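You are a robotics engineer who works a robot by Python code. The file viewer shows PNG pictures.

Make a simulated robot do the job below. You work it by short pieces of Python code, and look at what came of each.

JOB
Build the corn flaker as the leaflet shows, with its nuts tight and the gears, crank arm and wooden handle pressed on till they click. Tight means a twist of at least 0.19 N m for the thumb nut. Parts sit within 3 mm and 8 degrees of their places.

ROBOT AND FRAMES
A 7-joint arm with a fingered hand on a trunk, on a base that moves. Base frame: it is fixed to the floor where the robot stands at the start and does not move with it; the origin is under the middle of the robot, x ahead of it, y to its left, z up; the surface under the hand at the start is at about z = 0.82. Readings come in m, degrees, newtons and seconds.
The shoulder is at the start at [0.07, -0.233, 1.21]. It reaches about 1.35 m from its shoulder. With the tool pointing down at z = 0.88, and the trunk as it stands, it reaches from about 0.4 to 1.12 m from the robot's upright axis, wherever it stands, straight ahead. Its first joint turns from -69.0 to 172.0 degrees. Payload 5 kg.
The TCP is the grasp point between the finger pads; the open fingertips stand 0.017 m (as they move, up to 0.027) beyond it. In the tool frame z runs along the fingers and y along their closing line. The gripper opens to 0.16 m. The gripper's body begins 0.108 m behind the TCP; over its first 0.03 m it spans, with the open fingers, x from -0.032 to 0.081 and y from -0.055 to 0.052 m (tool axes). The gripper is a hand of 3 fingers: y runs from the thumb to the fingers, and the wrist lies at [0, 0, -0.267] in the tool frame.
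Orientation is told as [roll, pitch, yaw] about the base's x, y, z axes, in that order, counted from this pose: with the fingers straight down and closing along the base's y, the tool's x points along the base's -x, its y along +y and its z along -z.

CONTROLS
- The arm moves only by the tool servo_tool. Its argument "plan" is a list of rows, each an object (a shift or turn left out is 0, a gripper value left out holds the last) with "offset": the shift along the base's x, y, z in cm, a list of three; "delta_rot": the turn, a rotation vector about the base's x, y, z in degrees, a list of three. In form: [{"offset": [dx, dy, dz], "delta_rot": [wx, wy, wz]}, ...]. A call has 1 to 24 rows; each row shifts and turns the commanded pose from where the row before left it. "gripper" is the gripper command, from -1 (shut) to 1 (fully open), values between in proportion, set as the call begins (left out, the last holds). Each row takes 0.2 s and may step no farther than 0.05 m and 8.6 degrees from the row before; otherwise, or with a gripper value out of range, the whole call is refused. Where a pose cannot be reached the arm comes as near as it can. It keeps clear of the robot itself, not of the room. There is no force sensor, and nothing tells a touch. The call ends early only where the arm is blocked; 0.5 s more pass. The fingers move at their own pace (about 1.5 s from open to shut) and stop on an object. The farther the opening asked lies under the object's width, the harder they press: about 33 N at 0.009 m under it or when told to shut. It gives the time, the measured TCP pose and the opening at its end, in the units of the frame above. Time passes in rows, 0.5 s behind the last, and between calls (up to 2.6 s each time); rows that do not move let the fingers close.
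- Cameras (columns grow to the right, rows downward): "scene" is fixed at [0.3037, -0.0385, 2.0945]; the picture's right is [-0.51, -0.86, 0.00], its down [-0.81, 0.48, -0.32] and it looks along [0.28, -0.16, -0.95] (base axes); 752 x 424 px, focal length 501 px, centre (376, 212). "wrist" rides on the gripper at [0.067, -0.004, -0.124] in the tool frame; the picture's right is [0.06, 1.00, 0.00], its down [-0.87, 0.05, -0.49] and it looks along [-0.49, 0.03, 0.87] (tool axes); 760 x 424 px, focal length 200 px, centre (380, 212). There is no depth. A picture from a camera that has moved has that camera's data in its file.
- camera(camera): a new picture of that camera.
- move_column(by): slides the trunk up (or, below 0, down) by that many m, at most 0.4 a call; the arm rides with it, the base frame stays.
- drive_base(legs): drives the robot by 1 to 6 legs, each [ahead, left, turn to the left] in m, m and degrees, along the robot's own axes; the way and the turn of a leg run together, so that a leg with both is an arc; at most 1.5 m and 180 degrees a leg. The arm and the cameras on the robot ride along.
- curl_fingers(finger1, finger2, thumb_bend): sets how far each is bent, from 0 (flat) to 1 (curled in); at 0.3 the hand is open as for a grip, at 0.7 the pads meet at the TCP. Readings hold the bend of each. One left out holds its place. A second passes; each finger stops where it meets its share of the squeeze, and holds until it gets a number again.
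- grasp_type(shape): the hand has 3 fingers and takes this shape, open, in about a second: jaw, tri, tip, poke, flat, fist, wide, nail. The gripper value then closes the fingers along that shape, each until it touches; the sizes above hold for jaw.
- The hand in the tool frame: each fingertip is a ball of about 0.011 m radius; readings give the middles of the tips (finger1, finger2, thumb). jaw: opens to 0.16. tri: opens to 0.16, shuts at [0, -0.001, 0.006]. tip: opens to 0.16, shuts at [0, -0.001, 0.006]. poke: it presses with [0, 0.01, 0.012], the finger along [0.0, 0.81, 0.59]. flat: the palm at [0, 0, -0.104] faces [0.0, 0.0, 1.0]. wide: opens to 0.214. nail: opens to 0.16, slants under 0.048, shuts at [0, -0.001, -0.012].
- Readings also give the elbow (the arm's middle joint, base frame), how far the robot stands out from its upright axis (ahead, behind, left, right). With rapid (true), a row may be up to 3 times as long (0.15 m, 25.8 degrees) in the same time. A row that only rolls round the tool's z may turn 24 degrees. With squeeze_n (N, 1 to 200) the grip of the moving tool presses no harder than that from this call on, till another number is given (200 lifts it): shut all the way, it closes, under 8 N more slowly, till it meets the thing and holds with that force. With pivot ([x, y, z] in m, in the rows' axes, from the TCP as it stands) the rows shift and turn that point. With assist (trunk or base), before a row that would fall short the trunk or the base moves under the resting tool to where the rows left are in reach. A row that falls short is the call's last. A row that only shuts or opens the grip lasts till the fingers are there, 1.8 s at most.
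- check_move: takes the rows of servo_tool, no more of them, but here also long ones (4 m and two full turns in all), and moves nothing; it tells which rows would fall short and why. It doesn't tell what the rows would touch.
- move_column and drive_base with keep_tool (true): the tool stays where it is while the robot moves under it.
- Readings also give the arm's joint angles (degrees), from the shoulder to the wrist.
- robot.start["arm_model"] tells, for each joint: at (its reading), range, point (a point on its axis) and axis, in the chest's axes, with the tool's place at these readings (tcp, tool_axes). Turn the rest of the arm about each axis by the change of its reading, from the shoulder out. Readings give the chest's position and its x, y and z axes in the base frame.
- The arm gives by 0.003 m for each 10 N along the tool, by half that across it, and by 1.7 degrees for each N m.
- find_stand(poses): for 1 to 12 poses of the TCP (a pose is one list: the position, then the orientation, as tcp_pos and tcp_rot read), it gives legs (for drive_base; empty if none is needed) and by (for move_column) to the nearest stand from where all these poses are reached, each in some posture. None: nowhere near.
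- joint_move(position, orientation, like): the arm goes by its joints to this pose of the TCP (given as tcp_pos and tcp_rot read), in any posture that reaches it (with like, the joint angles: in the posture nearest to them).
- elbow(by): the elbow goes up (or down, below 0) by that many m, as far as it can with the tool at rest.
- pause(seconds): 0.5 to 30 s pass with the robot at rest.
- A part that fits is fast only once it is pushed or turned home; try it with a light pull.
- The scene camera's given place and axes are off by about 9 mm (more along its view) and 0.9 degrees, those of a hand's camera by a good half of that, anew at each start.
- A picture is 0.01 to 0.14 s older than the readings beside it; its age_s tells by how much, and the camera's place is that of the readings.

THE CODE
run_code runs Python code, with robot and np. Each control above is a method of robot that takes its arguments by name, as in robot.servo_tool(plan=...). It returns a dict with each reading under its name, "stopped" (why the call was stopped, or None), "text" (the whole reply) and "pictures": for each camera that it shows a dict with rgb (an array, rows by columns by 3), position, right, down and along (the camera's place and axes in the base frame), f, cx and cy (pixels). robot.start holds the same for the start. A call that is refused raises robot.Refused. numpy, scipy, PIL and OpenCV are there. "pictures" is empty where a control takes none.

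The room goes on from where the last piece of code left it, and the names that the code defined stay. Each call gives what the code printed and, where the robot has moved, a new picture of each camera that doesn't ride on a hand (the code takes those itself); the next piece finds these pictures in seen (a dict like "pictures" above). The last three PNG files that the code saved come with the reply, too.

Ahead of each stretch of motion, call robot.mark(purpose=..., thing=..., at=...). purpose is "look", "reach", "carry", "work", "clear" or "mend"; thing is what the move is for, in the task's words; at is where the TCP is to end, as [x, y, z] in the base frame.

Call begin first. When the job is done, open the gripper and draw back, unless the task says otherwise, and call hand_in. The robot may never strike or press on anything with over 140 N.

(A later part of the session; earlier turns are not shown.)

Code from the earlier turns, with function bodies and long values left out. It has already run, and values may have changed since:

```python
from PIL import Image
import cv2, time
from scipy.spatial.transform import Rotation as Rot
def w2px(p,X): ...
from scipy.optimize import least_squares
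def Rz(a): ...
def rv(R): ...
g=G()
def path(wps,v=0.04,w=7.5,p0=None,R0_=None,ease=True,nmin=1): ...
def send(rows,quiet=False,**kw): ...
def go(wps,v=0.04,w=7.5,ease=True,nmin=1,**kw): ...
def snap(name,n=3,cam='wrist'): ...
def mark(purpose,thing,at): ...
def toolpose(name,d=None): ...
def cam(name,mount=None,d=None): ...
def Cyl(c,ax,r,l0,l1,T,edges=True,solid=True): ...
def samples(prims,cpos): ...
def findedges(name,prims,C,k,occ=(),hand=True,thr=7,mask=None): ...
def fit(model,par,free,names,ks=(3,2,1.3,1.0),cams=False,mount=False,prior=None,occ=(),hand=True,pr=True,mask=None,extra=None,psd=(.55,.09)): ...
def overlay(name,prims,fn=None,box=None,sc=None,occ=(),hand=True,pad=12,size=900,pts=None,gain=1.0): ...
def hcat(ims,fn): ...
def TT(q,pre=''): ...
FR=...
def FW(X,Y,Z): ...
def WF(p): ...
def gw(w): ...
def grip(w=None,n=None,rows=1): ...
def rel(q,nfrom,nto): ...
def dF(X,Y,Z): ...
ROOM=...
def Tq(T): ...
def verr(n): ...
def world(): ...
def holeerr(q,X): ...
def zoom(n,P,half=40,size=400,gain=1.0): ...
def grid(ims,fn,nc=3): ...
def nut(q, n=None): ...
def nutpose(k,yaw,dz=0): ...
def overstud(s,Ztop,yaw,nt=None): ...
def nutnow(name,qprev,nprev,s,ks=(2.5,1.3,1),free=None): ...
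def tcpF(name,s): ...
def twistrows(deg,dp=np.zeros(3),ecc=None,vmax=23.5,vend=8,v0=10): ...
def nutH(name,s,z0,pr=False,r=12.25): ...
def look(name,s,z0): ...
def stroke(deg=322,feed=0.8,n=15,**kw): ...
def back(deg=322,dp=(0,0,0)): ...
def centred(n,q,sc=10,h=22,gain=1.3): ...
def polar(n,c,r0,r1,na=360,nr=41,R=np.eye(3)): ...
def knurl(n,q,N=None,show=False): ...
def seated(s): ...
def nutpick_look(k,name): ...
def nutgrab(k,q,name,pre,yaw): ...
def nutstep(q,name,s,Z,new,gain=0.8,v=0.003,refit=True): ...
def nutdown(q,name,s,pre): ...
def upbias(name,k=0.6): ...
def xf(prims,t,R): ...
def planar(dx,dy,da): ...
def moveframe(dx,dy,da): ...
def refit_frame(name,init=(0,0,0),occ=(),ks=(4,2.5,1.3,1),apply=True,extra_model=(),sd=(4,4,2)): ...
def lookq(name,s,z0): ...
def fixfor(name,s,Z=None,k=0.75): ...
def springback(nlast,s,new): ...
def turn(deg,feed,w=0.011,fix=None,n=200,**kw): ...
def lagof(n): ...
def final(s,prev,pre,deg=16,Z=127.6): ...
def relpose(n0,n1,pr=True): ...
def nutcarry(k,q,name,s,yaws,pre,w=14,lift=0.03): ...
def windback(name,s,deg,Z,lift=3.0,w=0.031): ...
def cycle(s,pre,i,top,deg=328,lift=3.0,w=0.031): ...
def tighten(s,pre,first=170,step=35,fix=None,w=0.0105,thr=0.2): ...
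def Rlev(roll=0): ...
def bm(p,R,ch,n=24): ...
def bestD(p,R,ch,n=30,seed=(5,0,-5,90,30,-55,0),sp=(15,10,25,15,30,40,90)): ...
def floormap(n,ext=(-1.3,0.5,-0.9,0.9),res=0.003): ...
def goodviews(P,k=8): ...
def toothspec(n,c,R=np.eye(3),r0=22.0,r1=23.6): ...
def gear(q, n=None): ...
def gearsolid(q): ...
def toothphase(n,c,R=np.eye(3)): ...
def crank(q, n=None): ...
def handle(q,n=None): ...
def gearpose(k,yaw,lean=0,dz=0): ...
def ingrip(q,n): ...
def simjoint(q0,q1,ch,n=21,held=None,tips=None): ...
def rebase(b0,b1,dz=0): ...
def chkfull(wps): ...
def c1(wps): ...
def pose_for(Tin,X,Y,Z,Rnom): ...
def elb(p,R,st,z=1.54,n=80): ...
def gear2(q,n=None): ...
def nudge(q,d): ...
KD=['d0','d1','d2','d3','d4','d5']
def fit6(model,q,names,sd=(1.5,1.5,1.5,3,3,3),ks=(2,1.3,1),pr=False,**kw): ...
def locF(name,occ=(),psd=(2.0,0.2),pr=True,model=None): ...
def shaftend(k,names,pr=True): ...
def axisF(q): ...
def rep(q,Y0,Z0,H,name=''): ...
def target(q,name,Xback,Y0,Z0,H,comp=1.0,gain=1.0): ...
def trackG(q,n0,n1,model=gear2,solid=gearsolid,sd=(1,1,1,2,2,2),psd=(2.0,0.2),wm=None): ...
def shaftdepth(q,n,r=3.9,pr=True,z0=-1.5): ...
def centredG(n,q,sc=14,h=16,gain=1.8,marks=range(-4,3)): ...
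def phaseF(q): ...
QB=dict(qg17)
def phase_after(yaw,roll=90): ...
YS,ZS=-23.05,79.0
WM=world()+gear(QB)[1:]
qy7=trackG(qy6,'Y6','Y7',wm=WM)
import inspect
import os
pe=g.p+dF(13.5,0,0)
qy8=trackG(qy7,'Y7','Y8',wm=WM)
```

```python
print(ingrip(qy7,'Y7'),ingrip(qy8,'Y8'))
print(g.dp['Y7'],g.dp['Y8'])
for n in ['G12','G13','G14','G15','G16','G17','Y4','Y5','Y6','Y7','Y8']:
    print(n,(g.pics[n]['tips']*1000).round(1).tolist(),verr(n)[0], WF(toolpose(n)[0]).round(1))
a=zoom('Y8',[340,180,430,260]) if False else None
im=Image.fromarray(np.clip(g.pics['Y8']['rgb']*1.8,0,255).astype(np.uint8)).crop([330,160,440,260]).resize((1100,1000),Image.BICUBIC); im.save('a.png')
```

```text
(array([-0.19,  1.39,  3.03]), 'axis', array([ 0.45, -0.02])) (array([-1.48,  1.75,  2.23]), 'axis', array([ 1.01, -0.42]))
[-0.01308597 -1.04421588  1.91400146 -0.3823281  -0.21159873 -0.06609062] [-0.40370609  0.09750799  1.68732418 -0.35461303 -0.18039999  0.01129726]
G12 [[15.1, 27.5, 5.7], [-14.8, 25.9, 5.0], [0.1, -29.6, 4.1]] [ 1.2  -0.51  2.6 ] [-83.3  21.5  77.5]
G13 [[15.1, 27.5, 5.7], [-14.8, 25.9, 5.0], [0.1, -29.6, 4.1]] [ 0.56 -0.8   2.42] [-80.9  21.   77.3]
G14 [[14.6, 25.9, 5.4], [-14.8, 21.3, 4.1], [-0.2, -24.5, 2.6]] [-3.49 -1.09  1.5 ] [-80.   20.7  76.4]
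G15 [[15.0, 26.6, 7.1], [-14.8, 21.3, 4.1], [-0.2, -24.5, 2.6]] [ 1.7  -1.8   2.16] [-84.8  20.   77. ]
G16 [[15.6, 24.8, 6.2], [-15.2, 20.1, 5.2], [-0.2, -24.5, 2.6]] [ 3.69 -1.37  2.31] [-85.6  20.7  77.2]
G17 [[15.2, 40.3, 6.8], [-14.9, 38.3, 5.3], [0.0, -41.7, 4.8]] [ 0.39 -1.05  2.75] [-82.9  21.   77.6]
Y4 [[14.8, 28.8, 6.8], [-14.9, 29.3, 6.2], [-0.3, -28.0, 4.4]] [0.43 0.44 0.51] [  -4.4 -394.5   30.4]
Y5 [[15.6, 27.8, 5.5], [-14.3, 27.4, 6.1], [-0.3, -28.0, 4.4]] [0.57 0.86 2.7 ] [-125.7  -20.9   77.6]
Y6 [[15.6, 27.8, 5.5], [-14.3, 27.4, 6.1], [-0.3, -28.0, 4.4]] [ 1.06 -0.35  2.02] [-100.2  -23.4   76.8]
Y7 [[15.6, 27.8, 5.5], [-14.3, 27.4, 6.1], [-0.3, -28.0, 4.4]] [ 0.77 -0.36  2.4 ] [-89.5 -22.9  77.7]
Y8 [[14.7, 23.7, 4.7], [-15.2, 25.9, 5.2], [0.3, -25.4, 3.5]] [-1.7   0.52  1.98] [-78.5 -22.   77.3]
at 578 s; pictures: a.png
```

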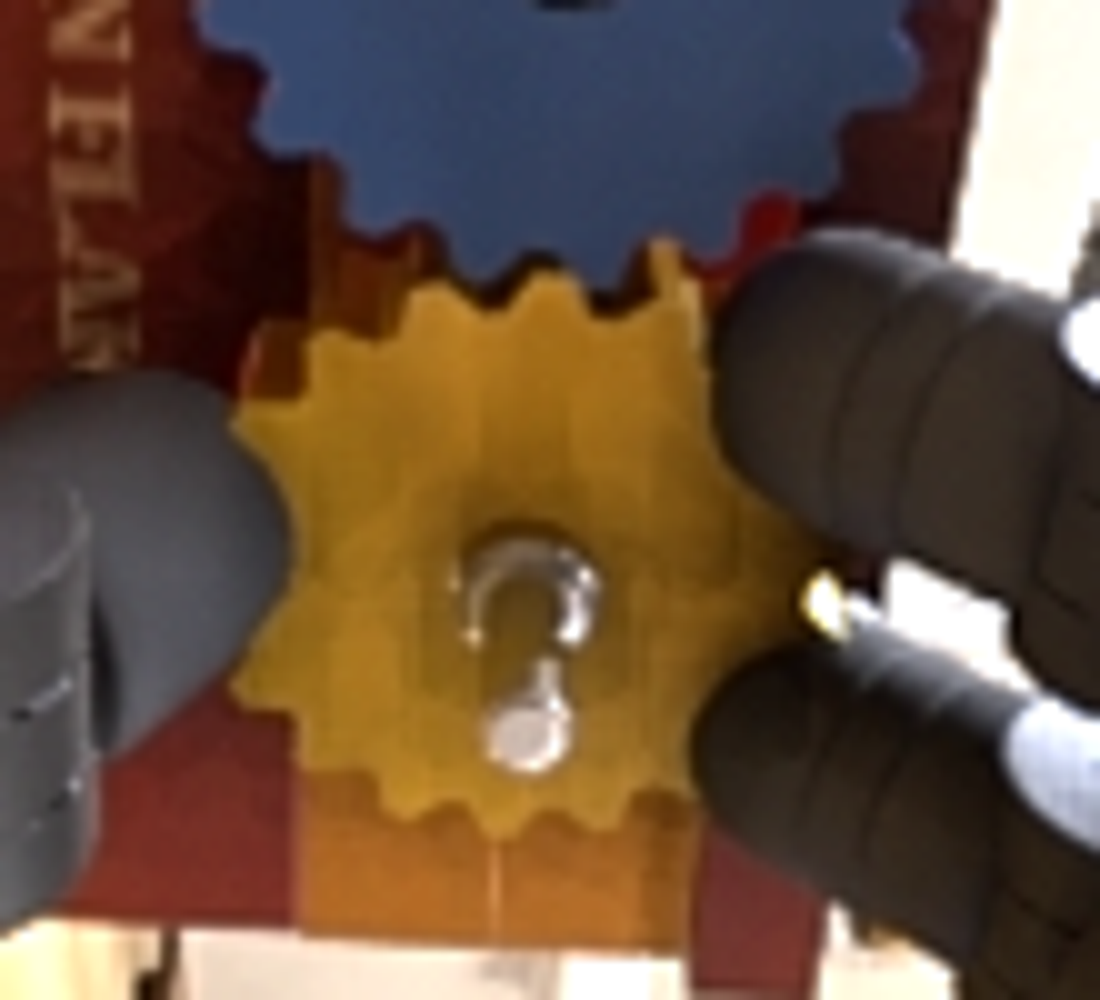

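```python
go([(g.p+dF(2.5,0,0),g.R)],v=0.002,quiet=True)
qy9=trackG(qy8,'Y8','Y9',wm=WM); rep(qy9,YS,ZS,13.3); print(g.last['fingertips'])
def silver(q,n=None):
    T=TT(FR)
    return [Cyl([0,YS+q['y'],ZS+q['z']],0,4.3,q['xs'],-77,T),Cyl([0,YS+q['y'],ZS+q['z']],0,2.7,q['xt'],q['xs'],T)]
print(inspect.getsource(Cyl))
ims=[Image.fromarray(np.clip(g.pics[n]['rgb']*1.8,0,255).astype(np.uint8)).crop([350,190,420,250]).resize((700,600),Image.BICUBIC) for n in ['Y8','Y9']]
hcat(ims).save('a.png')
```

```text
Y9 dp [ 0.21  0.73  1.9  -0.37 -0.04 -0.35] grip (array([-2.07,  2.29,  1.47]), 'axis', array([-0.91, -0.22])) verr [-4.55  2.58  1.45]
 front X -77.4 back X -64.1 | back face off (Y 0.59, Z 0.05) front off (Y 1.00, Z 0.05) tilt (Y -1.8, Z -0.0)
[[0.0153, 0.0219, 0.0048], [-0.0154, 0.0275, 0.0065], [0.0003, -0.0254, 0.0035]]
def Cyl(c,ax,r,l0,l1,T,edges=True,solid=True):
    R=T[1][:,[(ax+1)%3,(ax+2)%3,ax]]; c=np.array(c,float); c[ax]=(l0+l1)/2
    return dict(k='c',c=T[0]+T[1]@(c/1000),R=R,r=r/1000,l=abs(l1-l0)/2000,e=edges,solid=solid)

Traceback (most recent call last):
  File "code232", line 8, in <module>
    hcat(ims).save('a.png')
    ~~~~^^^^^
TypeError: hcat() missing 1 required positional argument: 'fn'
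at 582 s; pictures: scene
```

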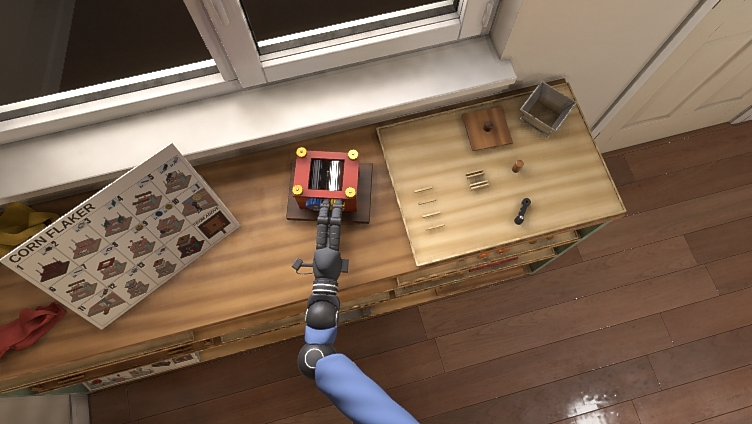

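```python
ims=[Image.fromarray(np.clip(g.pics[n]['rgb']*1.8,0,255).astype(np.uint8)).crop([340,170,430,255]).resize((720,680),Image.BICUBIC) for n in ['Y8','Y9']]
hcat(ims,'a.png')
overlay('Y9',WM+gear2(qy9),'b.png',box=[280,60,480,290],size=1000)
```

```text
at 582 s; pictures: a.png, b.png
```

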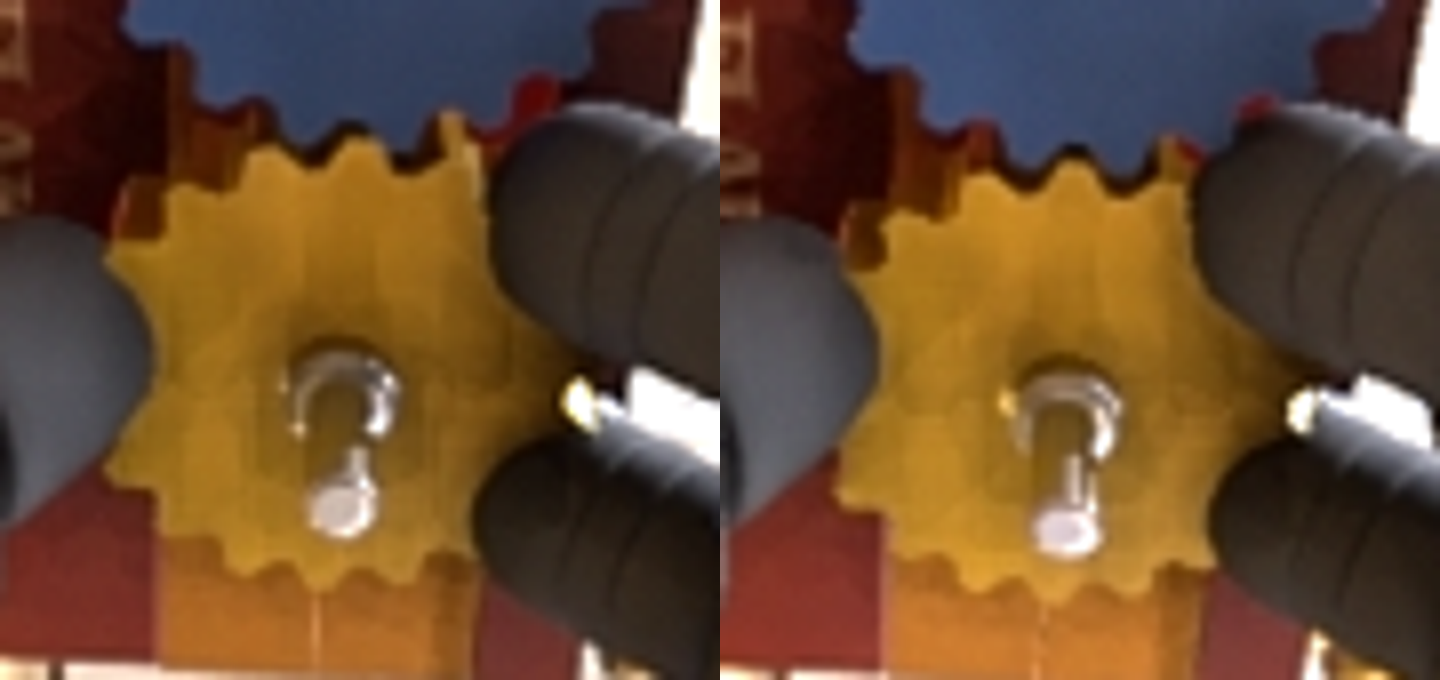

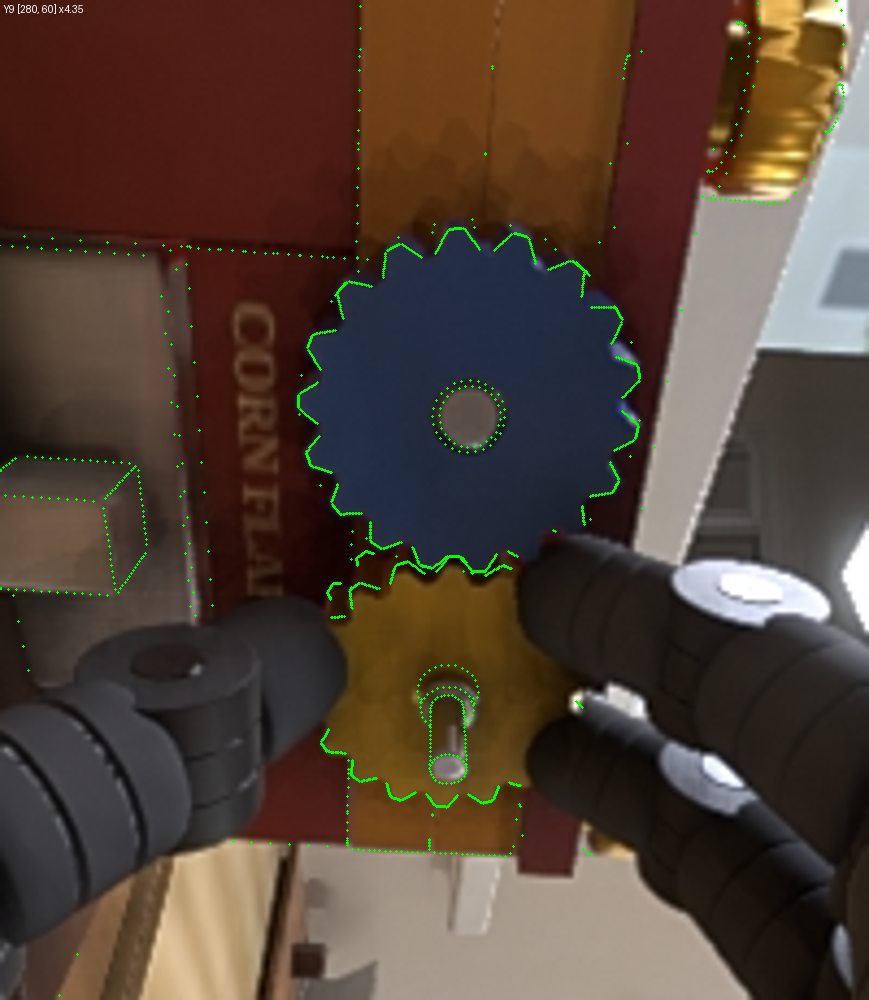

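```python
go([(g.p+dF(-10.5,0,0),g.R)],v=0.004,quiet=True)
def trackY(q,n0,n1,init=None,sd=(0.6,0.6,0.6,1,1,2)):
    if n1 not in g.pics: snap(n1); g.dp[n1]=g.dp.get(n0,np.zeros(6)).copy()
    q1=rel(q,n0,n1)
    fit(lambda q,n:WM,{'d':0},{'d':1},[n1],ks=(4,2.5,1.3,1),cams=True,occ=gearsolid(q1),psd=(2.0,0.2),pr=False)
    print(n1,'verr',verr(n1)[0],'tool',WF(toolpose(n1)[0]).round(1),(g.pics[n1]['tips']*1000).round(1).tolist())
trackY(qy8,'Y8','Y10')
ims=[Image.fromarray(np.clip(g.pics[n]['rgb']*1.8,0,255).astype(np.uint8)).crop([340,170,430,255]).resize((720,680),Image.BICUBIC) for n in ['Y8','Y10']]
hcat(ims,'a.png')
overlay('Y10',WM+gear2(qy8),'b.png',box=[280,60,480,290],size=1000)
```

```text
Y10 verr [0.42 3.72 1.7 ] tool [-84.4 -18.8  77. ] [[14.8, 19.1, 4.7], [-15.0, 27.4, 5.6], [0.2, -23.4, 4.3]]
at 585 s; pictures: scene, a.png, b.png
```

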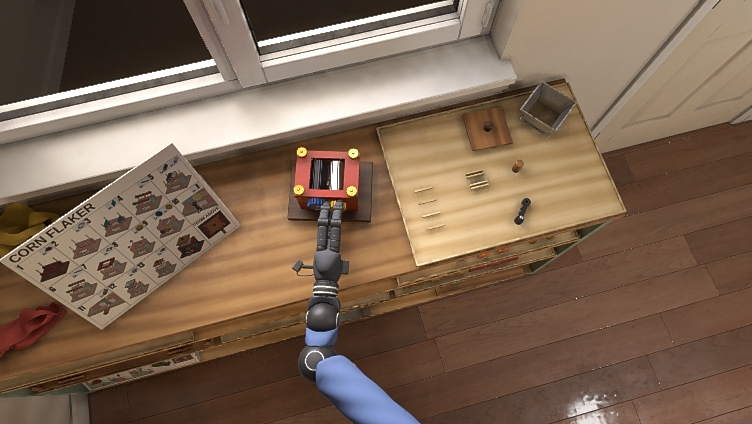

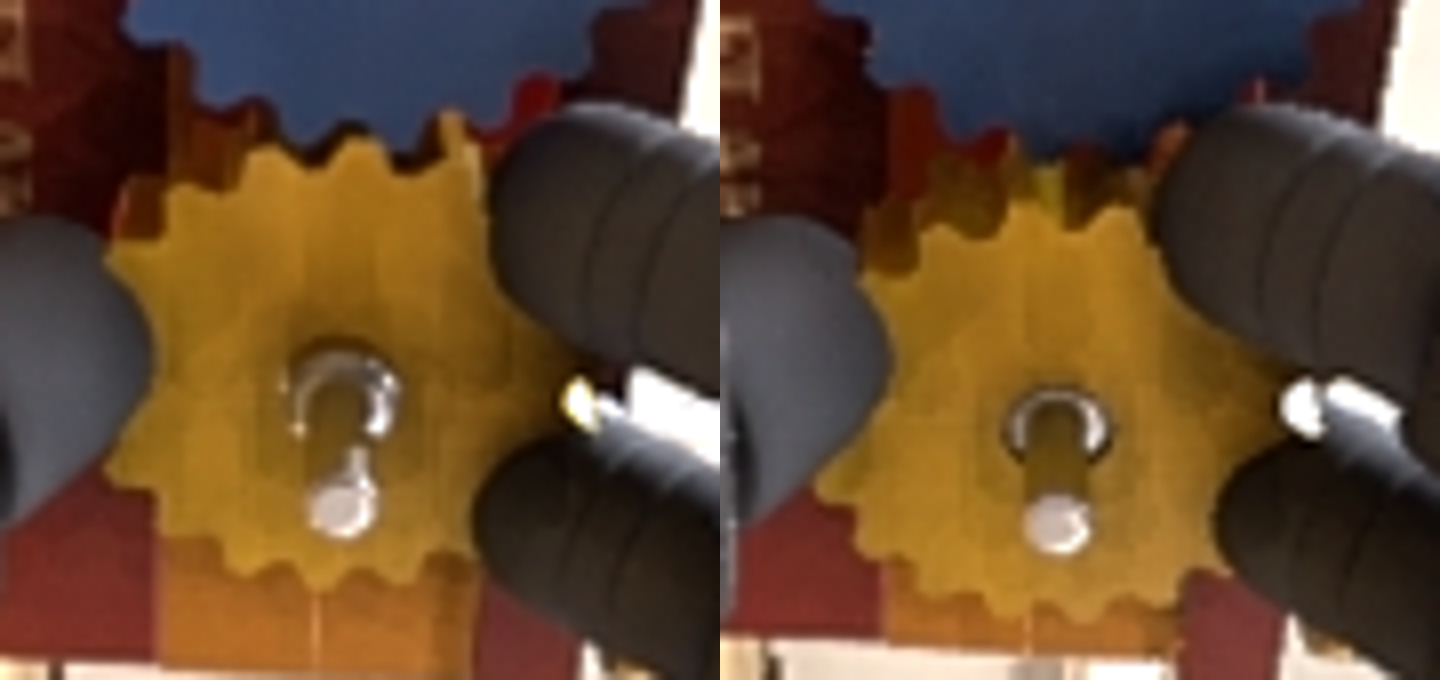

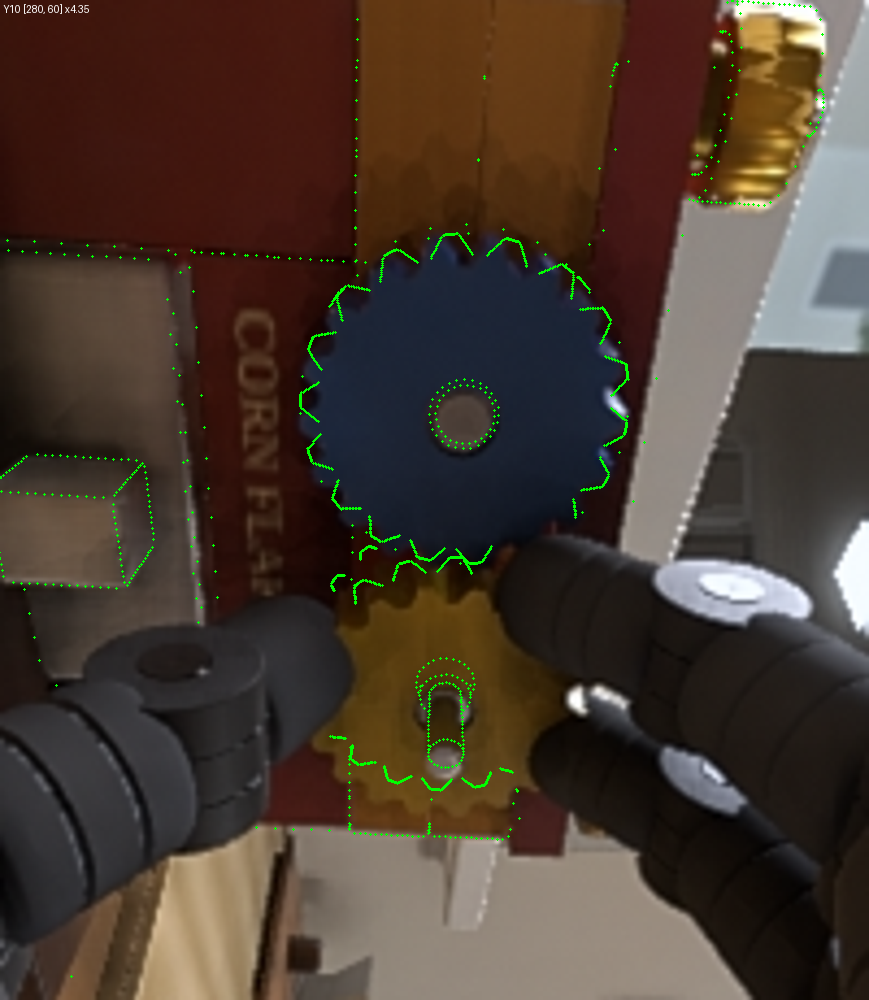

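```python
for n in ['Y6','Y7','Y8','Y9','Y10']:
    p=g.pics[n]; cp,cR=p['cmd']
    print(n,'meas-cmd',(TT(FR)[1].T@(p['tcp']-cp)*1000).round(2),(TT(FR)[1].T@rv(p['R']@cR.T)).round(2),'dp',g.dp[n].round(2),'verr',verr(n)[0])
print(KD); print(qy8)
```

```text
Y6 meas-cmd [-0.56 -0.81  0.24] [ 0.61  0.55 -0.05] dp [ 0.47 -0.64  1.06 -0.44 -0.21 -0.  ] verr [ 1.06 -0.35  2.02]
Y7 meas-cmd [-0.39  0.51 -0.31] [ 0.61  0.55 -0.05] dp [-0.01 -1.04  1.91 -0.38 -0.21 -0.07] verr [ 0.77 -0.36  2.4 ]
Y8 meas-cmd [-1.8   0.12  0.09] [0.61 0.55 0.05] dp [-0.4   0.1   1.69 -0.35 -0.18  0.01] verr [-1.7   0.52  1.98]
Y9 meas-cmd [-4.2   1.76 -1.11] [0.61 0.55 0.25] dp [ 0.21  0.73  1.9  -0.37 -0.04 -0.35] verr [-4.55  2.58  1.45]
Y10 meas-cmd [ 2.06  1.42 -0.11] [0.5  0.25 0.14] dp [ 0.23  3.43  1.55  0.08 -0.18 -0.95] verr [0.42 3.72 1.7 ]
['d0', 'd1', 'd2', 'd3', 'd4', 'd5']
{'x': np.float64(701.6815807503486), 'y': np.float64(-150.01652881346885), 'z': np.float64(920.840108406275), 'yaw': np.float64(-123.62251240789617), 'rr': 21.2, 'ro': np.float64(23.996071804188862), 'wr': np.float64(2.8842276702348366), 'wo': np.float64(1.0301717509525556), 'H': 13.3, 'rh': np.float64(5.043310016954483), 'roll': np.float64(89.91399610346271), 'pitch': np.float64(-39.503068952998134)}
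at 585 s; pictures: none, as the robot has not moved
```

```python
print(sorted(os.listdir('pics'))[-12:])
WF0=world()
def fitall(n,qinit):
    # gear pose constrained to the shaft axis: X, phase ; camera from the frame
    T=TT(FR)
    def gq(p,Y0):
        R=T[1]@np.c_[[0,1,0],[0,0,-1],[-1,0,0]]@Rz(p['ph']) 
        q=dict(qy8); q.update(Tq((FW(p['X'],Y0+p['y'],ZS+p['z']),R))); return q
    return gq
gq=fitall('Y8',qy8)
print(np.linalg.det(np.c_[[0,1,0],[0,0,-1],[-1,0,0]]))
def scanG(n,Y0,X0,ph0=None):
    best=[]
    for X in X0:
        for ph in (np.arange(0,20,4) if ph0 is None else [ph0]):
            p=dict(X=X,ph=ph,y=0,z=0)
            p=fit(lambda p,n:gear(gq(p,Y0)),p,dict(X=1.5,ph=3,y=0.3,z=0.3),[n],ks=(1.5,1),pr=False)
            C=cam(n); idx,tg,nr,wt=findedges(n,gear(gq(p,Y0)),C,1,(),True); X_,_=samples(gear(gq(p,Y0)),C['position']); e=((w2px(C,X_[idx])-tg)*nr).sum(1)
            best.append((float((wt*np.exp(-(e/0.4)**2)).sum()),p))
    best.sort(key=lambda a:-a[0]); return best
res={}
for n,X0 in [('Y8',[-76,-78]),('Y9',[-74,-76]),('Y10',[-81,-83])]:
    b=scanG(n,YS,X0); res[n]=b[0][1]; print(n,[(round(s,1),{k:round(float(v),2) for k,v in p.items()}) for s,p in b[:3]])
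hcat([overlay(n,gear(gq(res[n],YS))+silver(dict(y=0,z=0,xs=-80.6,xt=-97)),box=[340,170,430,255],size=620,gain=1.6) for n in res],'a.png')
```

```text
['992_wrist.json', '992_wrist.png', '993_scene.json', '993_scene.png', '995_wrist.json', '995_wrist.png', '996_wrist.json', '996_wrist.png', '997_wrist.json', '997_wrist.png', '999_wrist.json', '999_wrist.png']
1.0
Y8 [(90.9, {'X': -76.53, 'ph': -0.58, 'y': -0.32, 'z': 0.06}), (90.1, {'X': -76.53, 'ph': 19.36, 'y': -0.32, 'z': 0.06}), (88.9, {'X': -76.65, 'ph': -0.59, 'y': -0.25, 'z': 0.05})]
Y9 [(74.5, {'X': -76.62, 'ph': 1.67, 'y': -0.43, 'z': 0.09}), (74.0, {'X': -76.63, 'ph': 1.72, 'y': -0.43, 'z': 0.07}), (39.0, {'X': -76.3, 'ph': 4.05, 'y': -0.02, 'z': -0.06})]
Y10 [(38.0, {'X': -84.27, 'ph': 10.63, 'y': -0.18, 'z': -0.05}), (37.9, {'X': -84.12, 'ph': 9.38, 'y': -0.07, 'z': 0.18}), (15.5, {'X': -83.06, 'ph': 16.14, 'y': -0.06, 'z': -0.2})]
at 585 s; pictures: a.png
```

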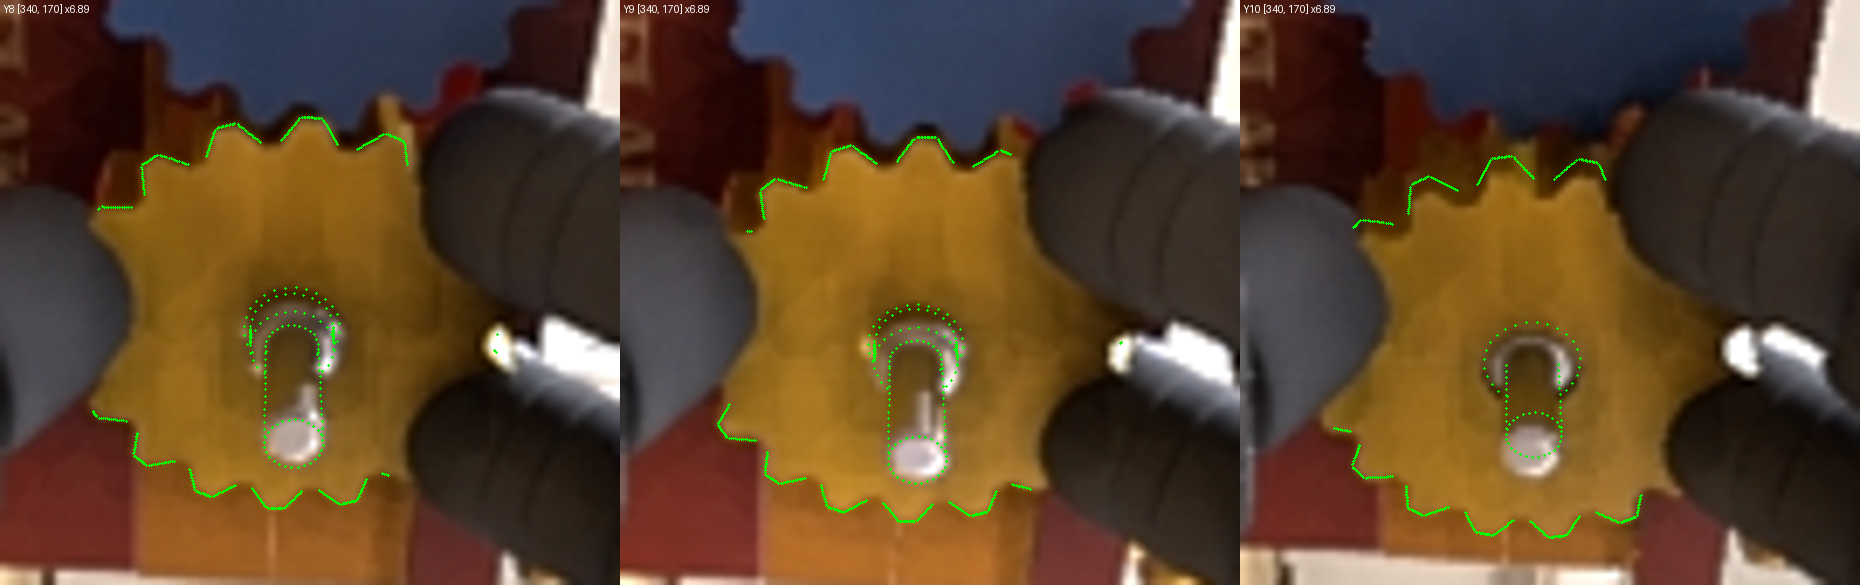

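```python
import glob,json
fs=sorted(glob.glob('pics/*_scene.png'),key=lambda s:int(s.split('/')[1].split('_')[0]))
print(fs[-16:])
S_=[np.array(Image.open(f).convert('RGB')).astype(np.float32) for f in fs[-16:]]
def shiftof(a,b,box):
    A=a[box[1]:box[3],box[0]:box[2]].mean(2); B=b.mean(2)
    M=np.array([[1,0,box[0]],[0,1,box[1]]],np.float32)
    try:
        cc,M=cv2.findTransformECC(A,B,M,cv2.MOTION_TRANSLATION,(3,100,1e-6),None,1)
    except Exception as e: return None
    return (M[:,2]-box[:2]).round(2)
for f,s in zip(fs[-16:],S_):
    print(f,json.load(open(f.replace('.png','.json'))).get('clock',''),[shiftof(S_[-4],s,b).tolist() for b in ([293,144,310,161],[345,147,362,164],[289,181,305,197],[343,184,359,200],[455,100,520,155])])
print(json.load(open(fs[-1].replace('.png','.json'))))
```

```text
['pics/1213_scene.png', 'pics/1218_scene.png', 'pics/1223_scene.png', 'pics/1228_scene.png', 'pics/1233_scene.png', 'pics/1239_scene.png', 'pics/1241_scene.png', 'pics/1247_scene.png', 'pics/1253_scene.png', 'pics/1262_scene.png', 'pics/1268_scene.png', 'pics/1273_scene.png', 'pics/1278_scene.png', 'pics/1283_scene.png', 'pics/1288_scene.png', 'pics/1293_scene.png']
pics/1213_scene.png  [[0.07, 0.34], [-0.02, 0.11], [0.21, 0.34], [0.14, 0.1], [-0.03, -0.02]]
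pics/1218_scene.png  [[0.03, 0.33], [0.0, 0.06], [0.22, 0.31], [0.13, 0.08], [-0.02, -0.02]]
pics/1223_scene.png  [[0.05, 0.07], [-0.03, 0.01], [0.04, 0.13], [0.02, 0.04], [-0.02, -0.02]]
pics/1228_scene.png  [[0.02, -0.0], [0.0, 0.0], [-0.03, 0.01], [-0.01, 0.03], [-0.03, -0.02]]
pics/1233_scene.png  [[0.01, -0.02], [-0.0, 0.0], [-0.03, 0.0], [-0.02, 0.03], [-0.02, -0.02]]
pics/1239_scene.png  [[0.01, 0.02], [0.0, 0.0], [-0.01, 0.0], [-0.01, 0.02], [-0.01, -0.02]]
pics/1241_scene.png  [[0.01, 0.03], [0.01, -0.0], [-0.01, 0.0], [-0.01, 0.02], [-0.03, -0.02]]
pics/1247_scene.png  [[0.0, 0.02], [0.02, -0.0], [-0.01, 0.01], [-0.02, 0.03], [-0.31, -0.19]]
pics/1253_scene.png  [[0.01, 0.03], [0.02, -0.01], [-0.01, 0.01], [-0.01, 0.02], [-0.18, -0.23]]
pics/1262_scene.png  [[0.01, 0.02], [0.02, -0.01], [-0.01, 0.01], [-0.02, 0.02], [-0.48, -0.54]]
pics/1268_scene.png  [[0.01, 0.02], [-0.0, 0.0], [-0.02, 0.01], [-0.02, 0.01], [-0.01, 0.0]]
pics/1273_scene.png  [[0.01, 0.03], [-0.0, 0.0], [-0.02, 0.01], [-0.01, -0.0], [-0.01, -0.0]]
pics/1278_scene.png  [[0.0, 0.0], [0.0, 0.0], [0.0, 0.0], [0.0, 0.0], [0.0, 0.0]]
pics/1283_scene.png  [[0.0, 0.0], [-0.03, -0.01], [-0.01, 0.02], [0.01, -0.01], [-0.02, 0.0]]
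pics/1288_scene.png  [[0.12, -0.12], [0.06, -0.44], [0.42, -0.13], [0.34, -0.5], [-0.01, 0.0]]
pics/1293_scene.png  [[0.4, -0.18], [0.38, -1.5], [1.66, -0.08], [1.59, -1.58], [-0.01, -0.01]]
{'position': [0.3037, -0.0385, 2.0945], 'right': [-0.5107, -0.8598, 0.0], 'down': [-0.8146, 0.4839, -0.3199], 'along': [0.275, -0.1634, -0.9474], 'f': 500.9, 'cx': 376.0, 'cy': 212.0, 'age_s': 0.083}
at 585 s; pictures: none, as the robot has not moved
```

```python
C=dict(seen['scene']); 
# frame motion from the four nuts' shifts in the scene picture
Cs=cam('S4') if g.pics['S4']['cam']=='scene' else None
nuts=np.array([FW(50,64,122),FW(50,-64,122),FW(-50,64,122),FW(-50,-64,122)]); uv0=w2px(Cs,nuts); print(uv0.round(1))
sh=np.array([[0.4,-0.18],[0.38,-1.5],[1.66,-0.08],[1.59,-1.58]])
def rs(x):
    t,R=planar(*x); return (w2px(Cs,nuts@R.T+t)-uv0-sh).ravel()
so=least_squares(rs,[0,0,0]); print(so.x.round(2),so.fun.round(2))
moveframe(*so.x)
t_,R_=planar(*so.x)
def mvq(q,t,R):
    T=TT(q); q=dict(q); q.update(Tq((R@T[0]+t,R@T[1]))); return q
QB=mvq(QB,t_,R_)
WM=world()
g.dp['Y10']=np.array([0.2,-0.6,1.7,-0.38,-0.2,-0.05])
gq=fitall('Y10',qy8); qy10=gq(dict(X=-85,ph=10,y=0,z=0),YS)
fit(lambda q,n:WM,{'d':0},{'d':1},['Y10'],ks=(4,2.5,1.3,1),cams=True,occ=gearsolid(qy10)+gearsolid(QB),psd=(2.0,0.2),pr=True)
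b=scanG('Y10',YS,[-84,-86],10); print(b); qy10=gq(b[0][1],YS)
print(verr('Y10'),WF(toolpose('Y10')[0]),ingrip(qy10,'Y10'))
overlay('Y10',WM+gear(qy10)+silver(dict(y=0,z=0,xs=-83.9,xt=-100)),'b.png',box=[240,20,520,290],size=1100)
```

```text
[[302.1 152.4]
 [353.5 155.1]
 [297.7 190.1]
 [350.5 193. ]]
[ 0.67 -3.2   1.68] [-0.04  0.03  0.06 -0.03 -0.09 -0.03  0.07  0.02]
d=0.00(1.00)
Y10:n546/0.37
   Y10 [-0.34 -0.52  1.95 -0.5  -0.18  0.11]
[(44.4916531961186, {'X': np.float64(-86.16540297210634), 'ph': np.float64(10.077628190899832), 'y': np.float64(-0.23377987542913342), 'z': np.float64(0.10522322290518231)}), (44.28840451638078, {'X': np.float64(-84.40894600961165), 'ph': np.float64(11.740414502211793), 'y': np.float64(-0.2952680626304912), 'z': np.float64(0.07660415266322607)})]
(array([2.17, 0.07, 2.1 ]), array([ 0.05, -0.26,  0.25])) [-85.51776827 -17.63264135  77.41536554] (array([-5.67,  1.71, -0.42]), 'axis', array([ 2.11, -0.74]))
at 585 s; pictures: b.png
```

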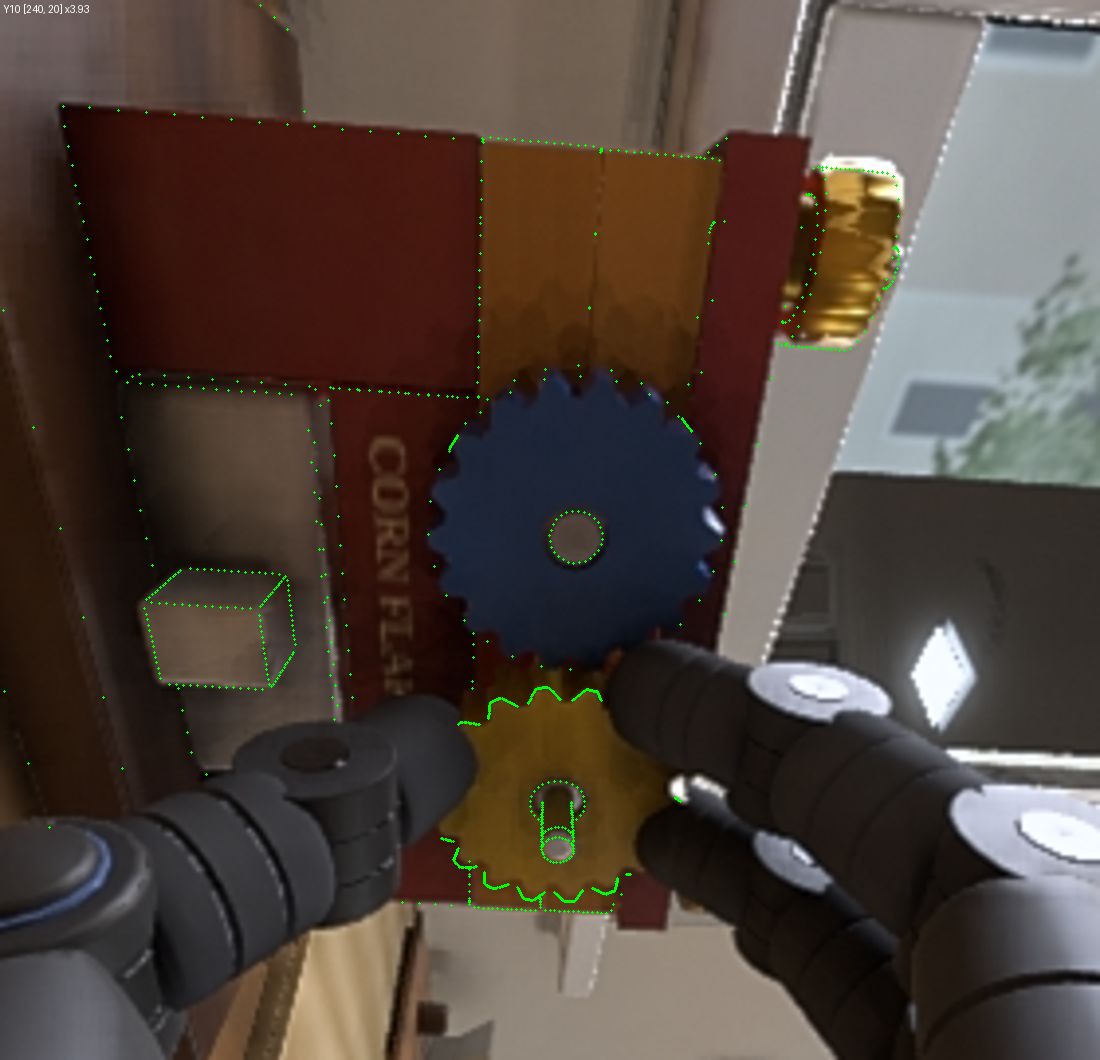

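```python
Rn=Rlev(90); pw=FW(-90.8,YS,77.4)
# neutral (unloaded) offset between true and commanded pose
off=dF(0.8,-0.4,2.3); pc=pw-off
Rc=Rot.from_rotvec(-np.radians([0.41,-0.11,-0.13])).as_matrix()@Rn
print(WF(g.p),WF(pc),rv(Rc@g.R.T))
mark('mend','yellow gear',pc)
rows,_,_=path([(pc,Rc)],0.004,2,ease=True,nmin=2)
send([{'offset':[0,0,0]}]*2+rows,gripper=gw(0.054),quiet=True)
snap('Y11'); g.dp['Y11']=g.dp['Y10'].copy()
fit(lambda q,n:WM,{'d':0},{'d':1},['Y11'],ks=(4,2.5,1.3,1),cams=True,occ=gearsolid(qy10)+gearsolid(QB),psd=(2.0,0.2),pr=True)
b=scanG('Y11',YS,[-84,-86.5]); print([(round(s,1),{k:round(float(v),2) for k,v in p.items()}) for s,p in b[:3]]); qy11=gq(b[0][1],YS)
print(verr('Y11'),WF(toolpose('Y11')[0]),ingrip(qy11,'Y11'),g.last['fingertips'])
overlay('Y11',WM+gear(qy11)+silver(dict(y=0,z=0,xs=-83.9,xt=-100)),'b.png',box=[280,60,480,290],size=1100,gain=1.4)
```

```text
[-87.68858319 -17.69914821  75.31596641] [-91.6  -22.65  75.1 ] [-0.10069516  0.57956613  2.48294352]
d=0.00(1.00)
Y11:n601/0.39
   Y11 [-0.81 -1.09  2.14 -0.5  -0.09  0.07]
[(94.0, {'X': -84.01, 'ph': 8.3, 'y': -0.32, 'z': -0.15}), (93.7, {'X': -84.0, 'ph': 7.63, 'y': -0.26, 'z': -0.17}), (89.1, {'X': -83.71, 'ph': 8.97, 'y': -0.29, 'z': -0.27})]
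(array([-0.1 , -0.15,  2.04]), array([-0.01, -0.05,  0.04])) [-91.69718602 -22.80362485  77.13698793] (array([-0.6 ,  1.69,  7.69]), 'axis', array([-0.16, -0.17])) [[0.0148, 0.0382, 0.0064], [-0.0159, 0.0382, 0.0051], [0.0008, -0.0393, 0.0034]]
at 587 s; pictures: scene, b.png
```

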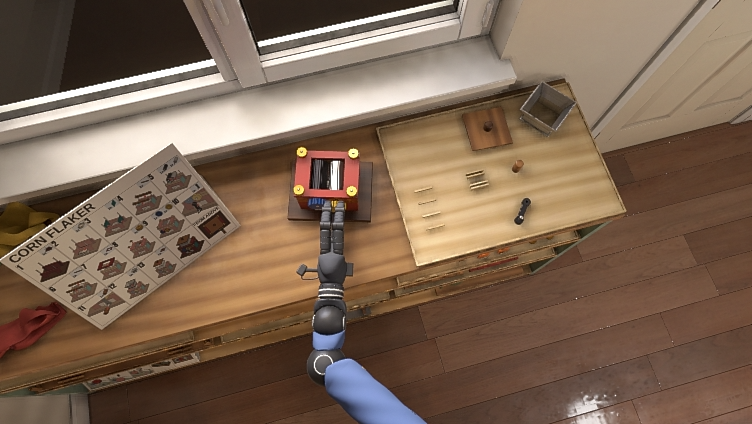

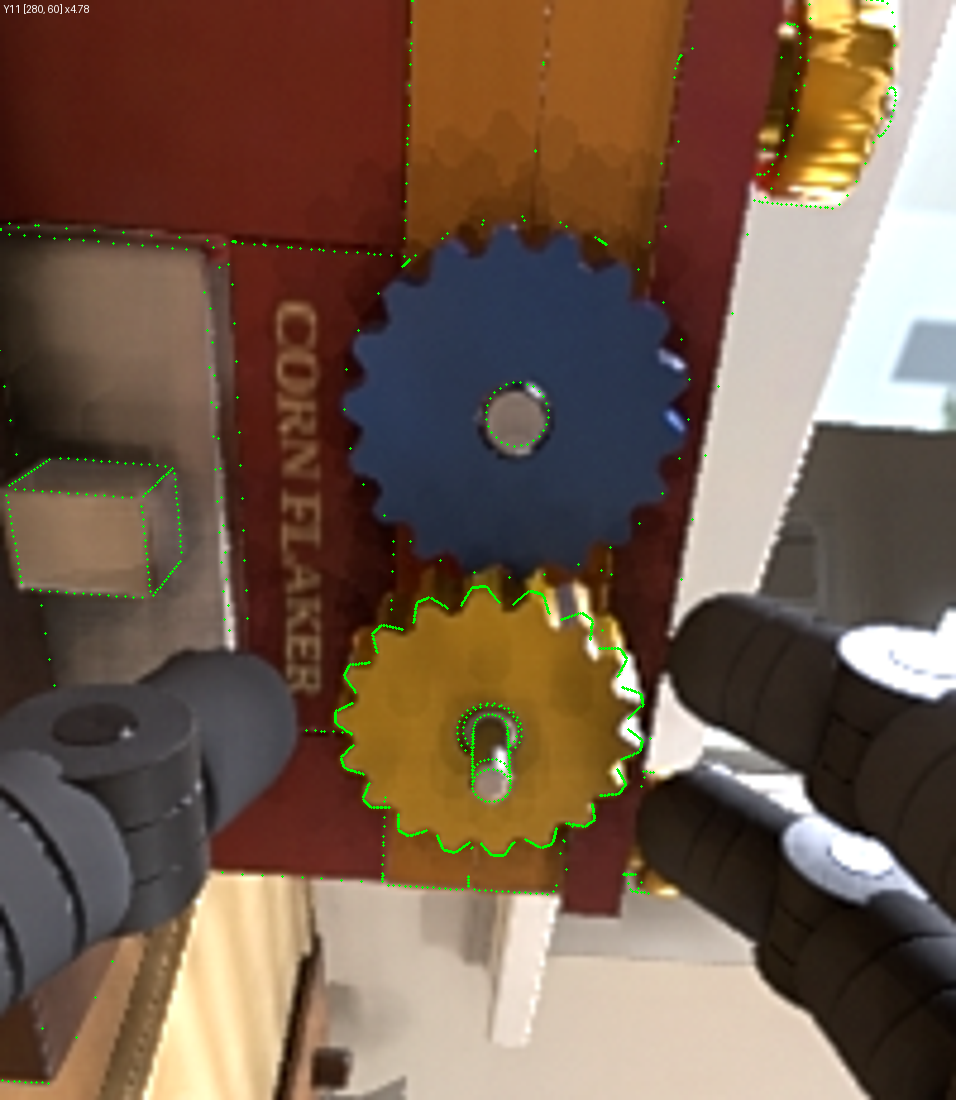

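```python
go([(g.p+dF(3.2,-0.5,0),g.R)],v=0.004,quiet=True)
grip(None,13,rows=1)
def stateY(n,n0,X0,ph=None,q0=None):
    snap(n); g.dp[n]=g.dp[n0].copy()
    qq=gq(dict(X=np.mean(X0),ph=0,y=0,z=0),YS)
    fit(lambda q,n:WM,{'d':0},{'d':1},[n],ks=(4,2.5,1.3,1),cams=True,occ=gearsolid(qq)+gearsolid(QB),psd=(2.0,0.2),pr=False)
    b=scanG(n,YS,X0,ph); print([(round(s,1),{k:round(float(v),2) for k,v in p.items()}) for s,p in b[:3]]); q=gq(b[0][1],YS)
    print(n,'dp',g.dp[n].round(2),'verr',verr(n)[0],'tool',WF(toolpose(n)[0]).round(1),'grip',ingrip(q,n),(g.pics[n]['tips']*1000).round(1).tolist())
    return q
qy12=stateY('Y12','Y11',[-84,-86])
overlay('Y12',WM+gear(qy12)+silver(dict(y=0,z=0,xs=-83.9,xt=-100)),'b.png',box=[310,130,450,270],size=900,gain=1.4)
```

```text
t 589.4 stop None tcp [0.6919, -0.149, 0.9181] [89.9, 0.0, -122.4] w 0.0355 | err mm [ 0.2 -0.4  1.2] deg [ 0.46 -0.03 -0.14] | q [10.2, -3.8, -31.3, 74.4, 52.8, 1.4, 5.2]
tips [[15.3, 27.7, 6.0], [-15.3, 28.9, 7.0], [0.3, -30.5, 4.9]] [0.62, 0.61, 0.61]
[(55.1, {'X': -83.79, 'ph': 6.6, 'y': -0.24, 'z': -0.35}), (54.6, {'X': -83.89, 'ph': 6.0, 'y': -0.11, 'z': -0.22}), (44.6, {'X': -86.61, 'ph': 5.37, 'y': -0.12, 'z': -0.17})]
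Y12 dp [ 0.39 -0.49  1.38 -0.08  0.05 -0.  ] verr [ 1.22 -0.87  2.56] tool [-87.2 -24.   77.7] grip (array([0.73, 1.  , 3.39]), 'axis', array([-0.02,  0.13])) [[15.3, 27.7, 6.0], [-15.3, 28.9, 7.0], [0.3, -30.5, 4.9]]
at 589 s; pictures: scene, b.png
```

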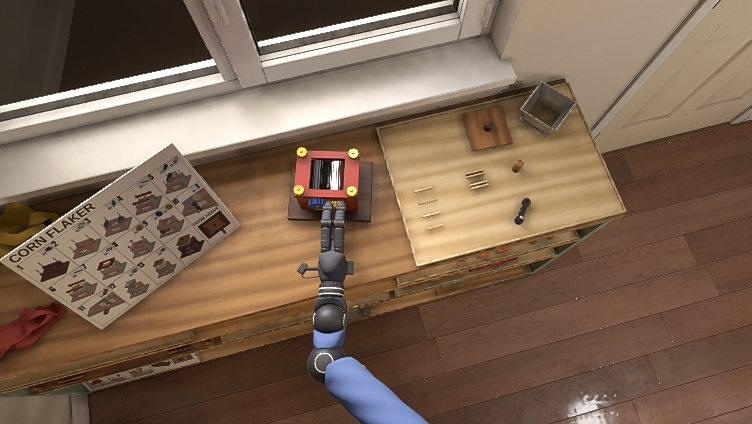

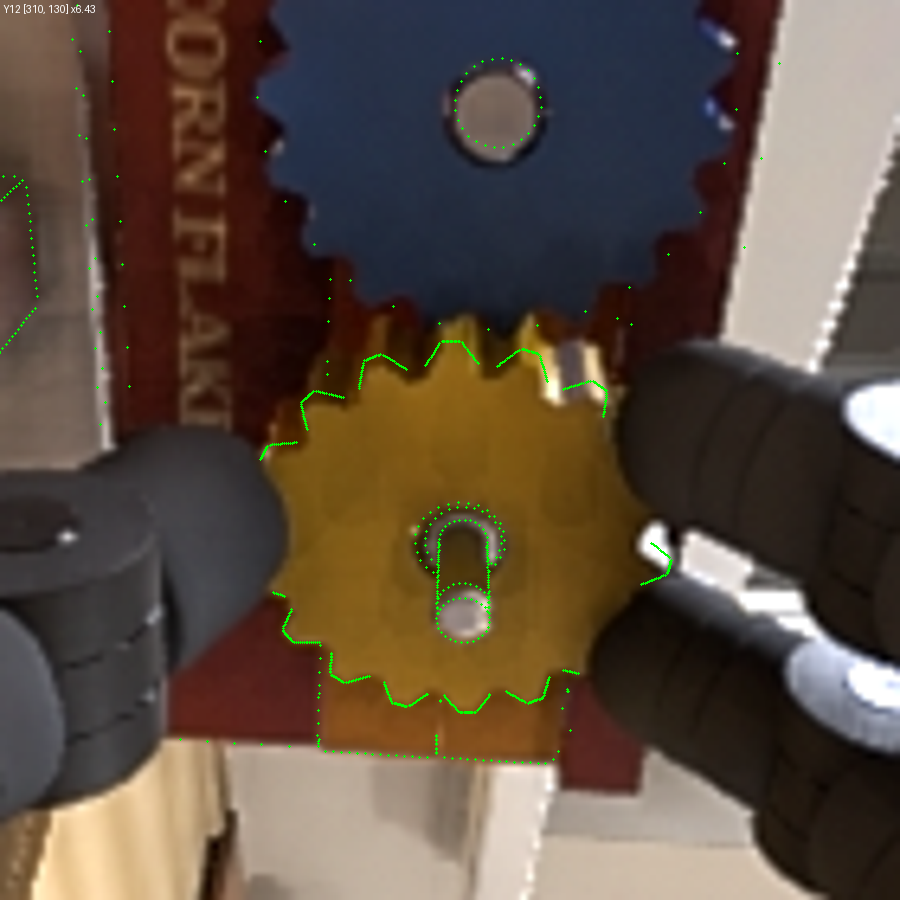

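```python
def stateY2(n,Xy,phy,Xb=-75.9,phb=None,pr=True):
    """joint fit: camera, blue gear, yellow gear"""
    def mdl(p,n): return world()+gear(gq(dict(X=p['Xb'],ph=p['pb'],y=p['yb'],z=p['zb']),-YS))+gear(gq(dict(X=p['X'],ph=p['ph'],y=p['y'],z=p['z']),YS))
    if phb is None: phb=scanG(n,-YS,[Xb])[0][1]['ph']
    p=dict(X=Xy,ph=phy,y=0,z=0,Xb=Xb,pb=phb,yb=0,zb=0)
    p=fit(mdl,p,dict(X=2,ph=3,y=0.25,z=0.25,Xb=1,pb=3,yb=0.15,zb=0.15),[n],ks=(2.5,1.5,1),cams=True,psd=(2.0,0.3),pr=pr)
    q=gq(p,YS)
    print(n,'verr',verr(n)[0],'tool',WF(toolpose(n)[0]).round(1),'grip',ingrip(q,n),(g.pics[n]['tips']*1000).round(1).tolist())
    return q,mdl(p,n),p
for n,X,ph in [('Y11',-84.2,8.3),('Y12',-84,6.3)]:
    q,m,p=stateY2(n,X,ph)
qy12=q
overlay('Y12',m+silver(dict(y=0,z=0,xs=-83.9,xt=-100)),'b.png',box=[280,60,480,290],size=1100,gain=1.4)
```

```text
X=-83.84(0.34) ph=8.19(0.25) y=-0.28(0.20) z=-0.07(0.09) Xb=-77.21(0.33) pb=9.02(0.18) yb=-0.29(0.09) zb=-0.16(0.07)
Y11:n2118/0.30
   Y11 [-0.67 -0.83  2.23 -0.63 -0.15 -0.24]
Y11 verr [-0.12  0.14  2.12] tool [-91.7 -22.5  77.2] grip (array([-0.82,  1.66,  7.9 ]), 'axis', array([ 0.15, -0.3 ])) [[14.8, 38.2, 6.4], [-15.9, 38.2, 5.1], [0.8, -39.3, 3.4]]
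X=-83.78(0.40) ph=6.56(0.33) y=-0.27(0.22) z=-0.13(0.11) Xb=-77.15(0.33) pb=9.00(0.18) yb=-0.31(0.09) zb=-0.12(0.08)
Y12:n1760/0.37
   Y12 [ 0.33  0.18  1.66 -0.35  0.12 -0.29]
Y12 verr [ 0.81 -0.33  2.83] tool [-87.6 -23.5  77.9] grip (array([0.17, 0.94, 3.81]), 'axis', array([0.27, 0.05])) [[15.3, 27.7, 6.0], [-15.3, 28.9, 7.0], [0.3, -30.5, 4.9]]
at 589 s; pictures: b.png
```

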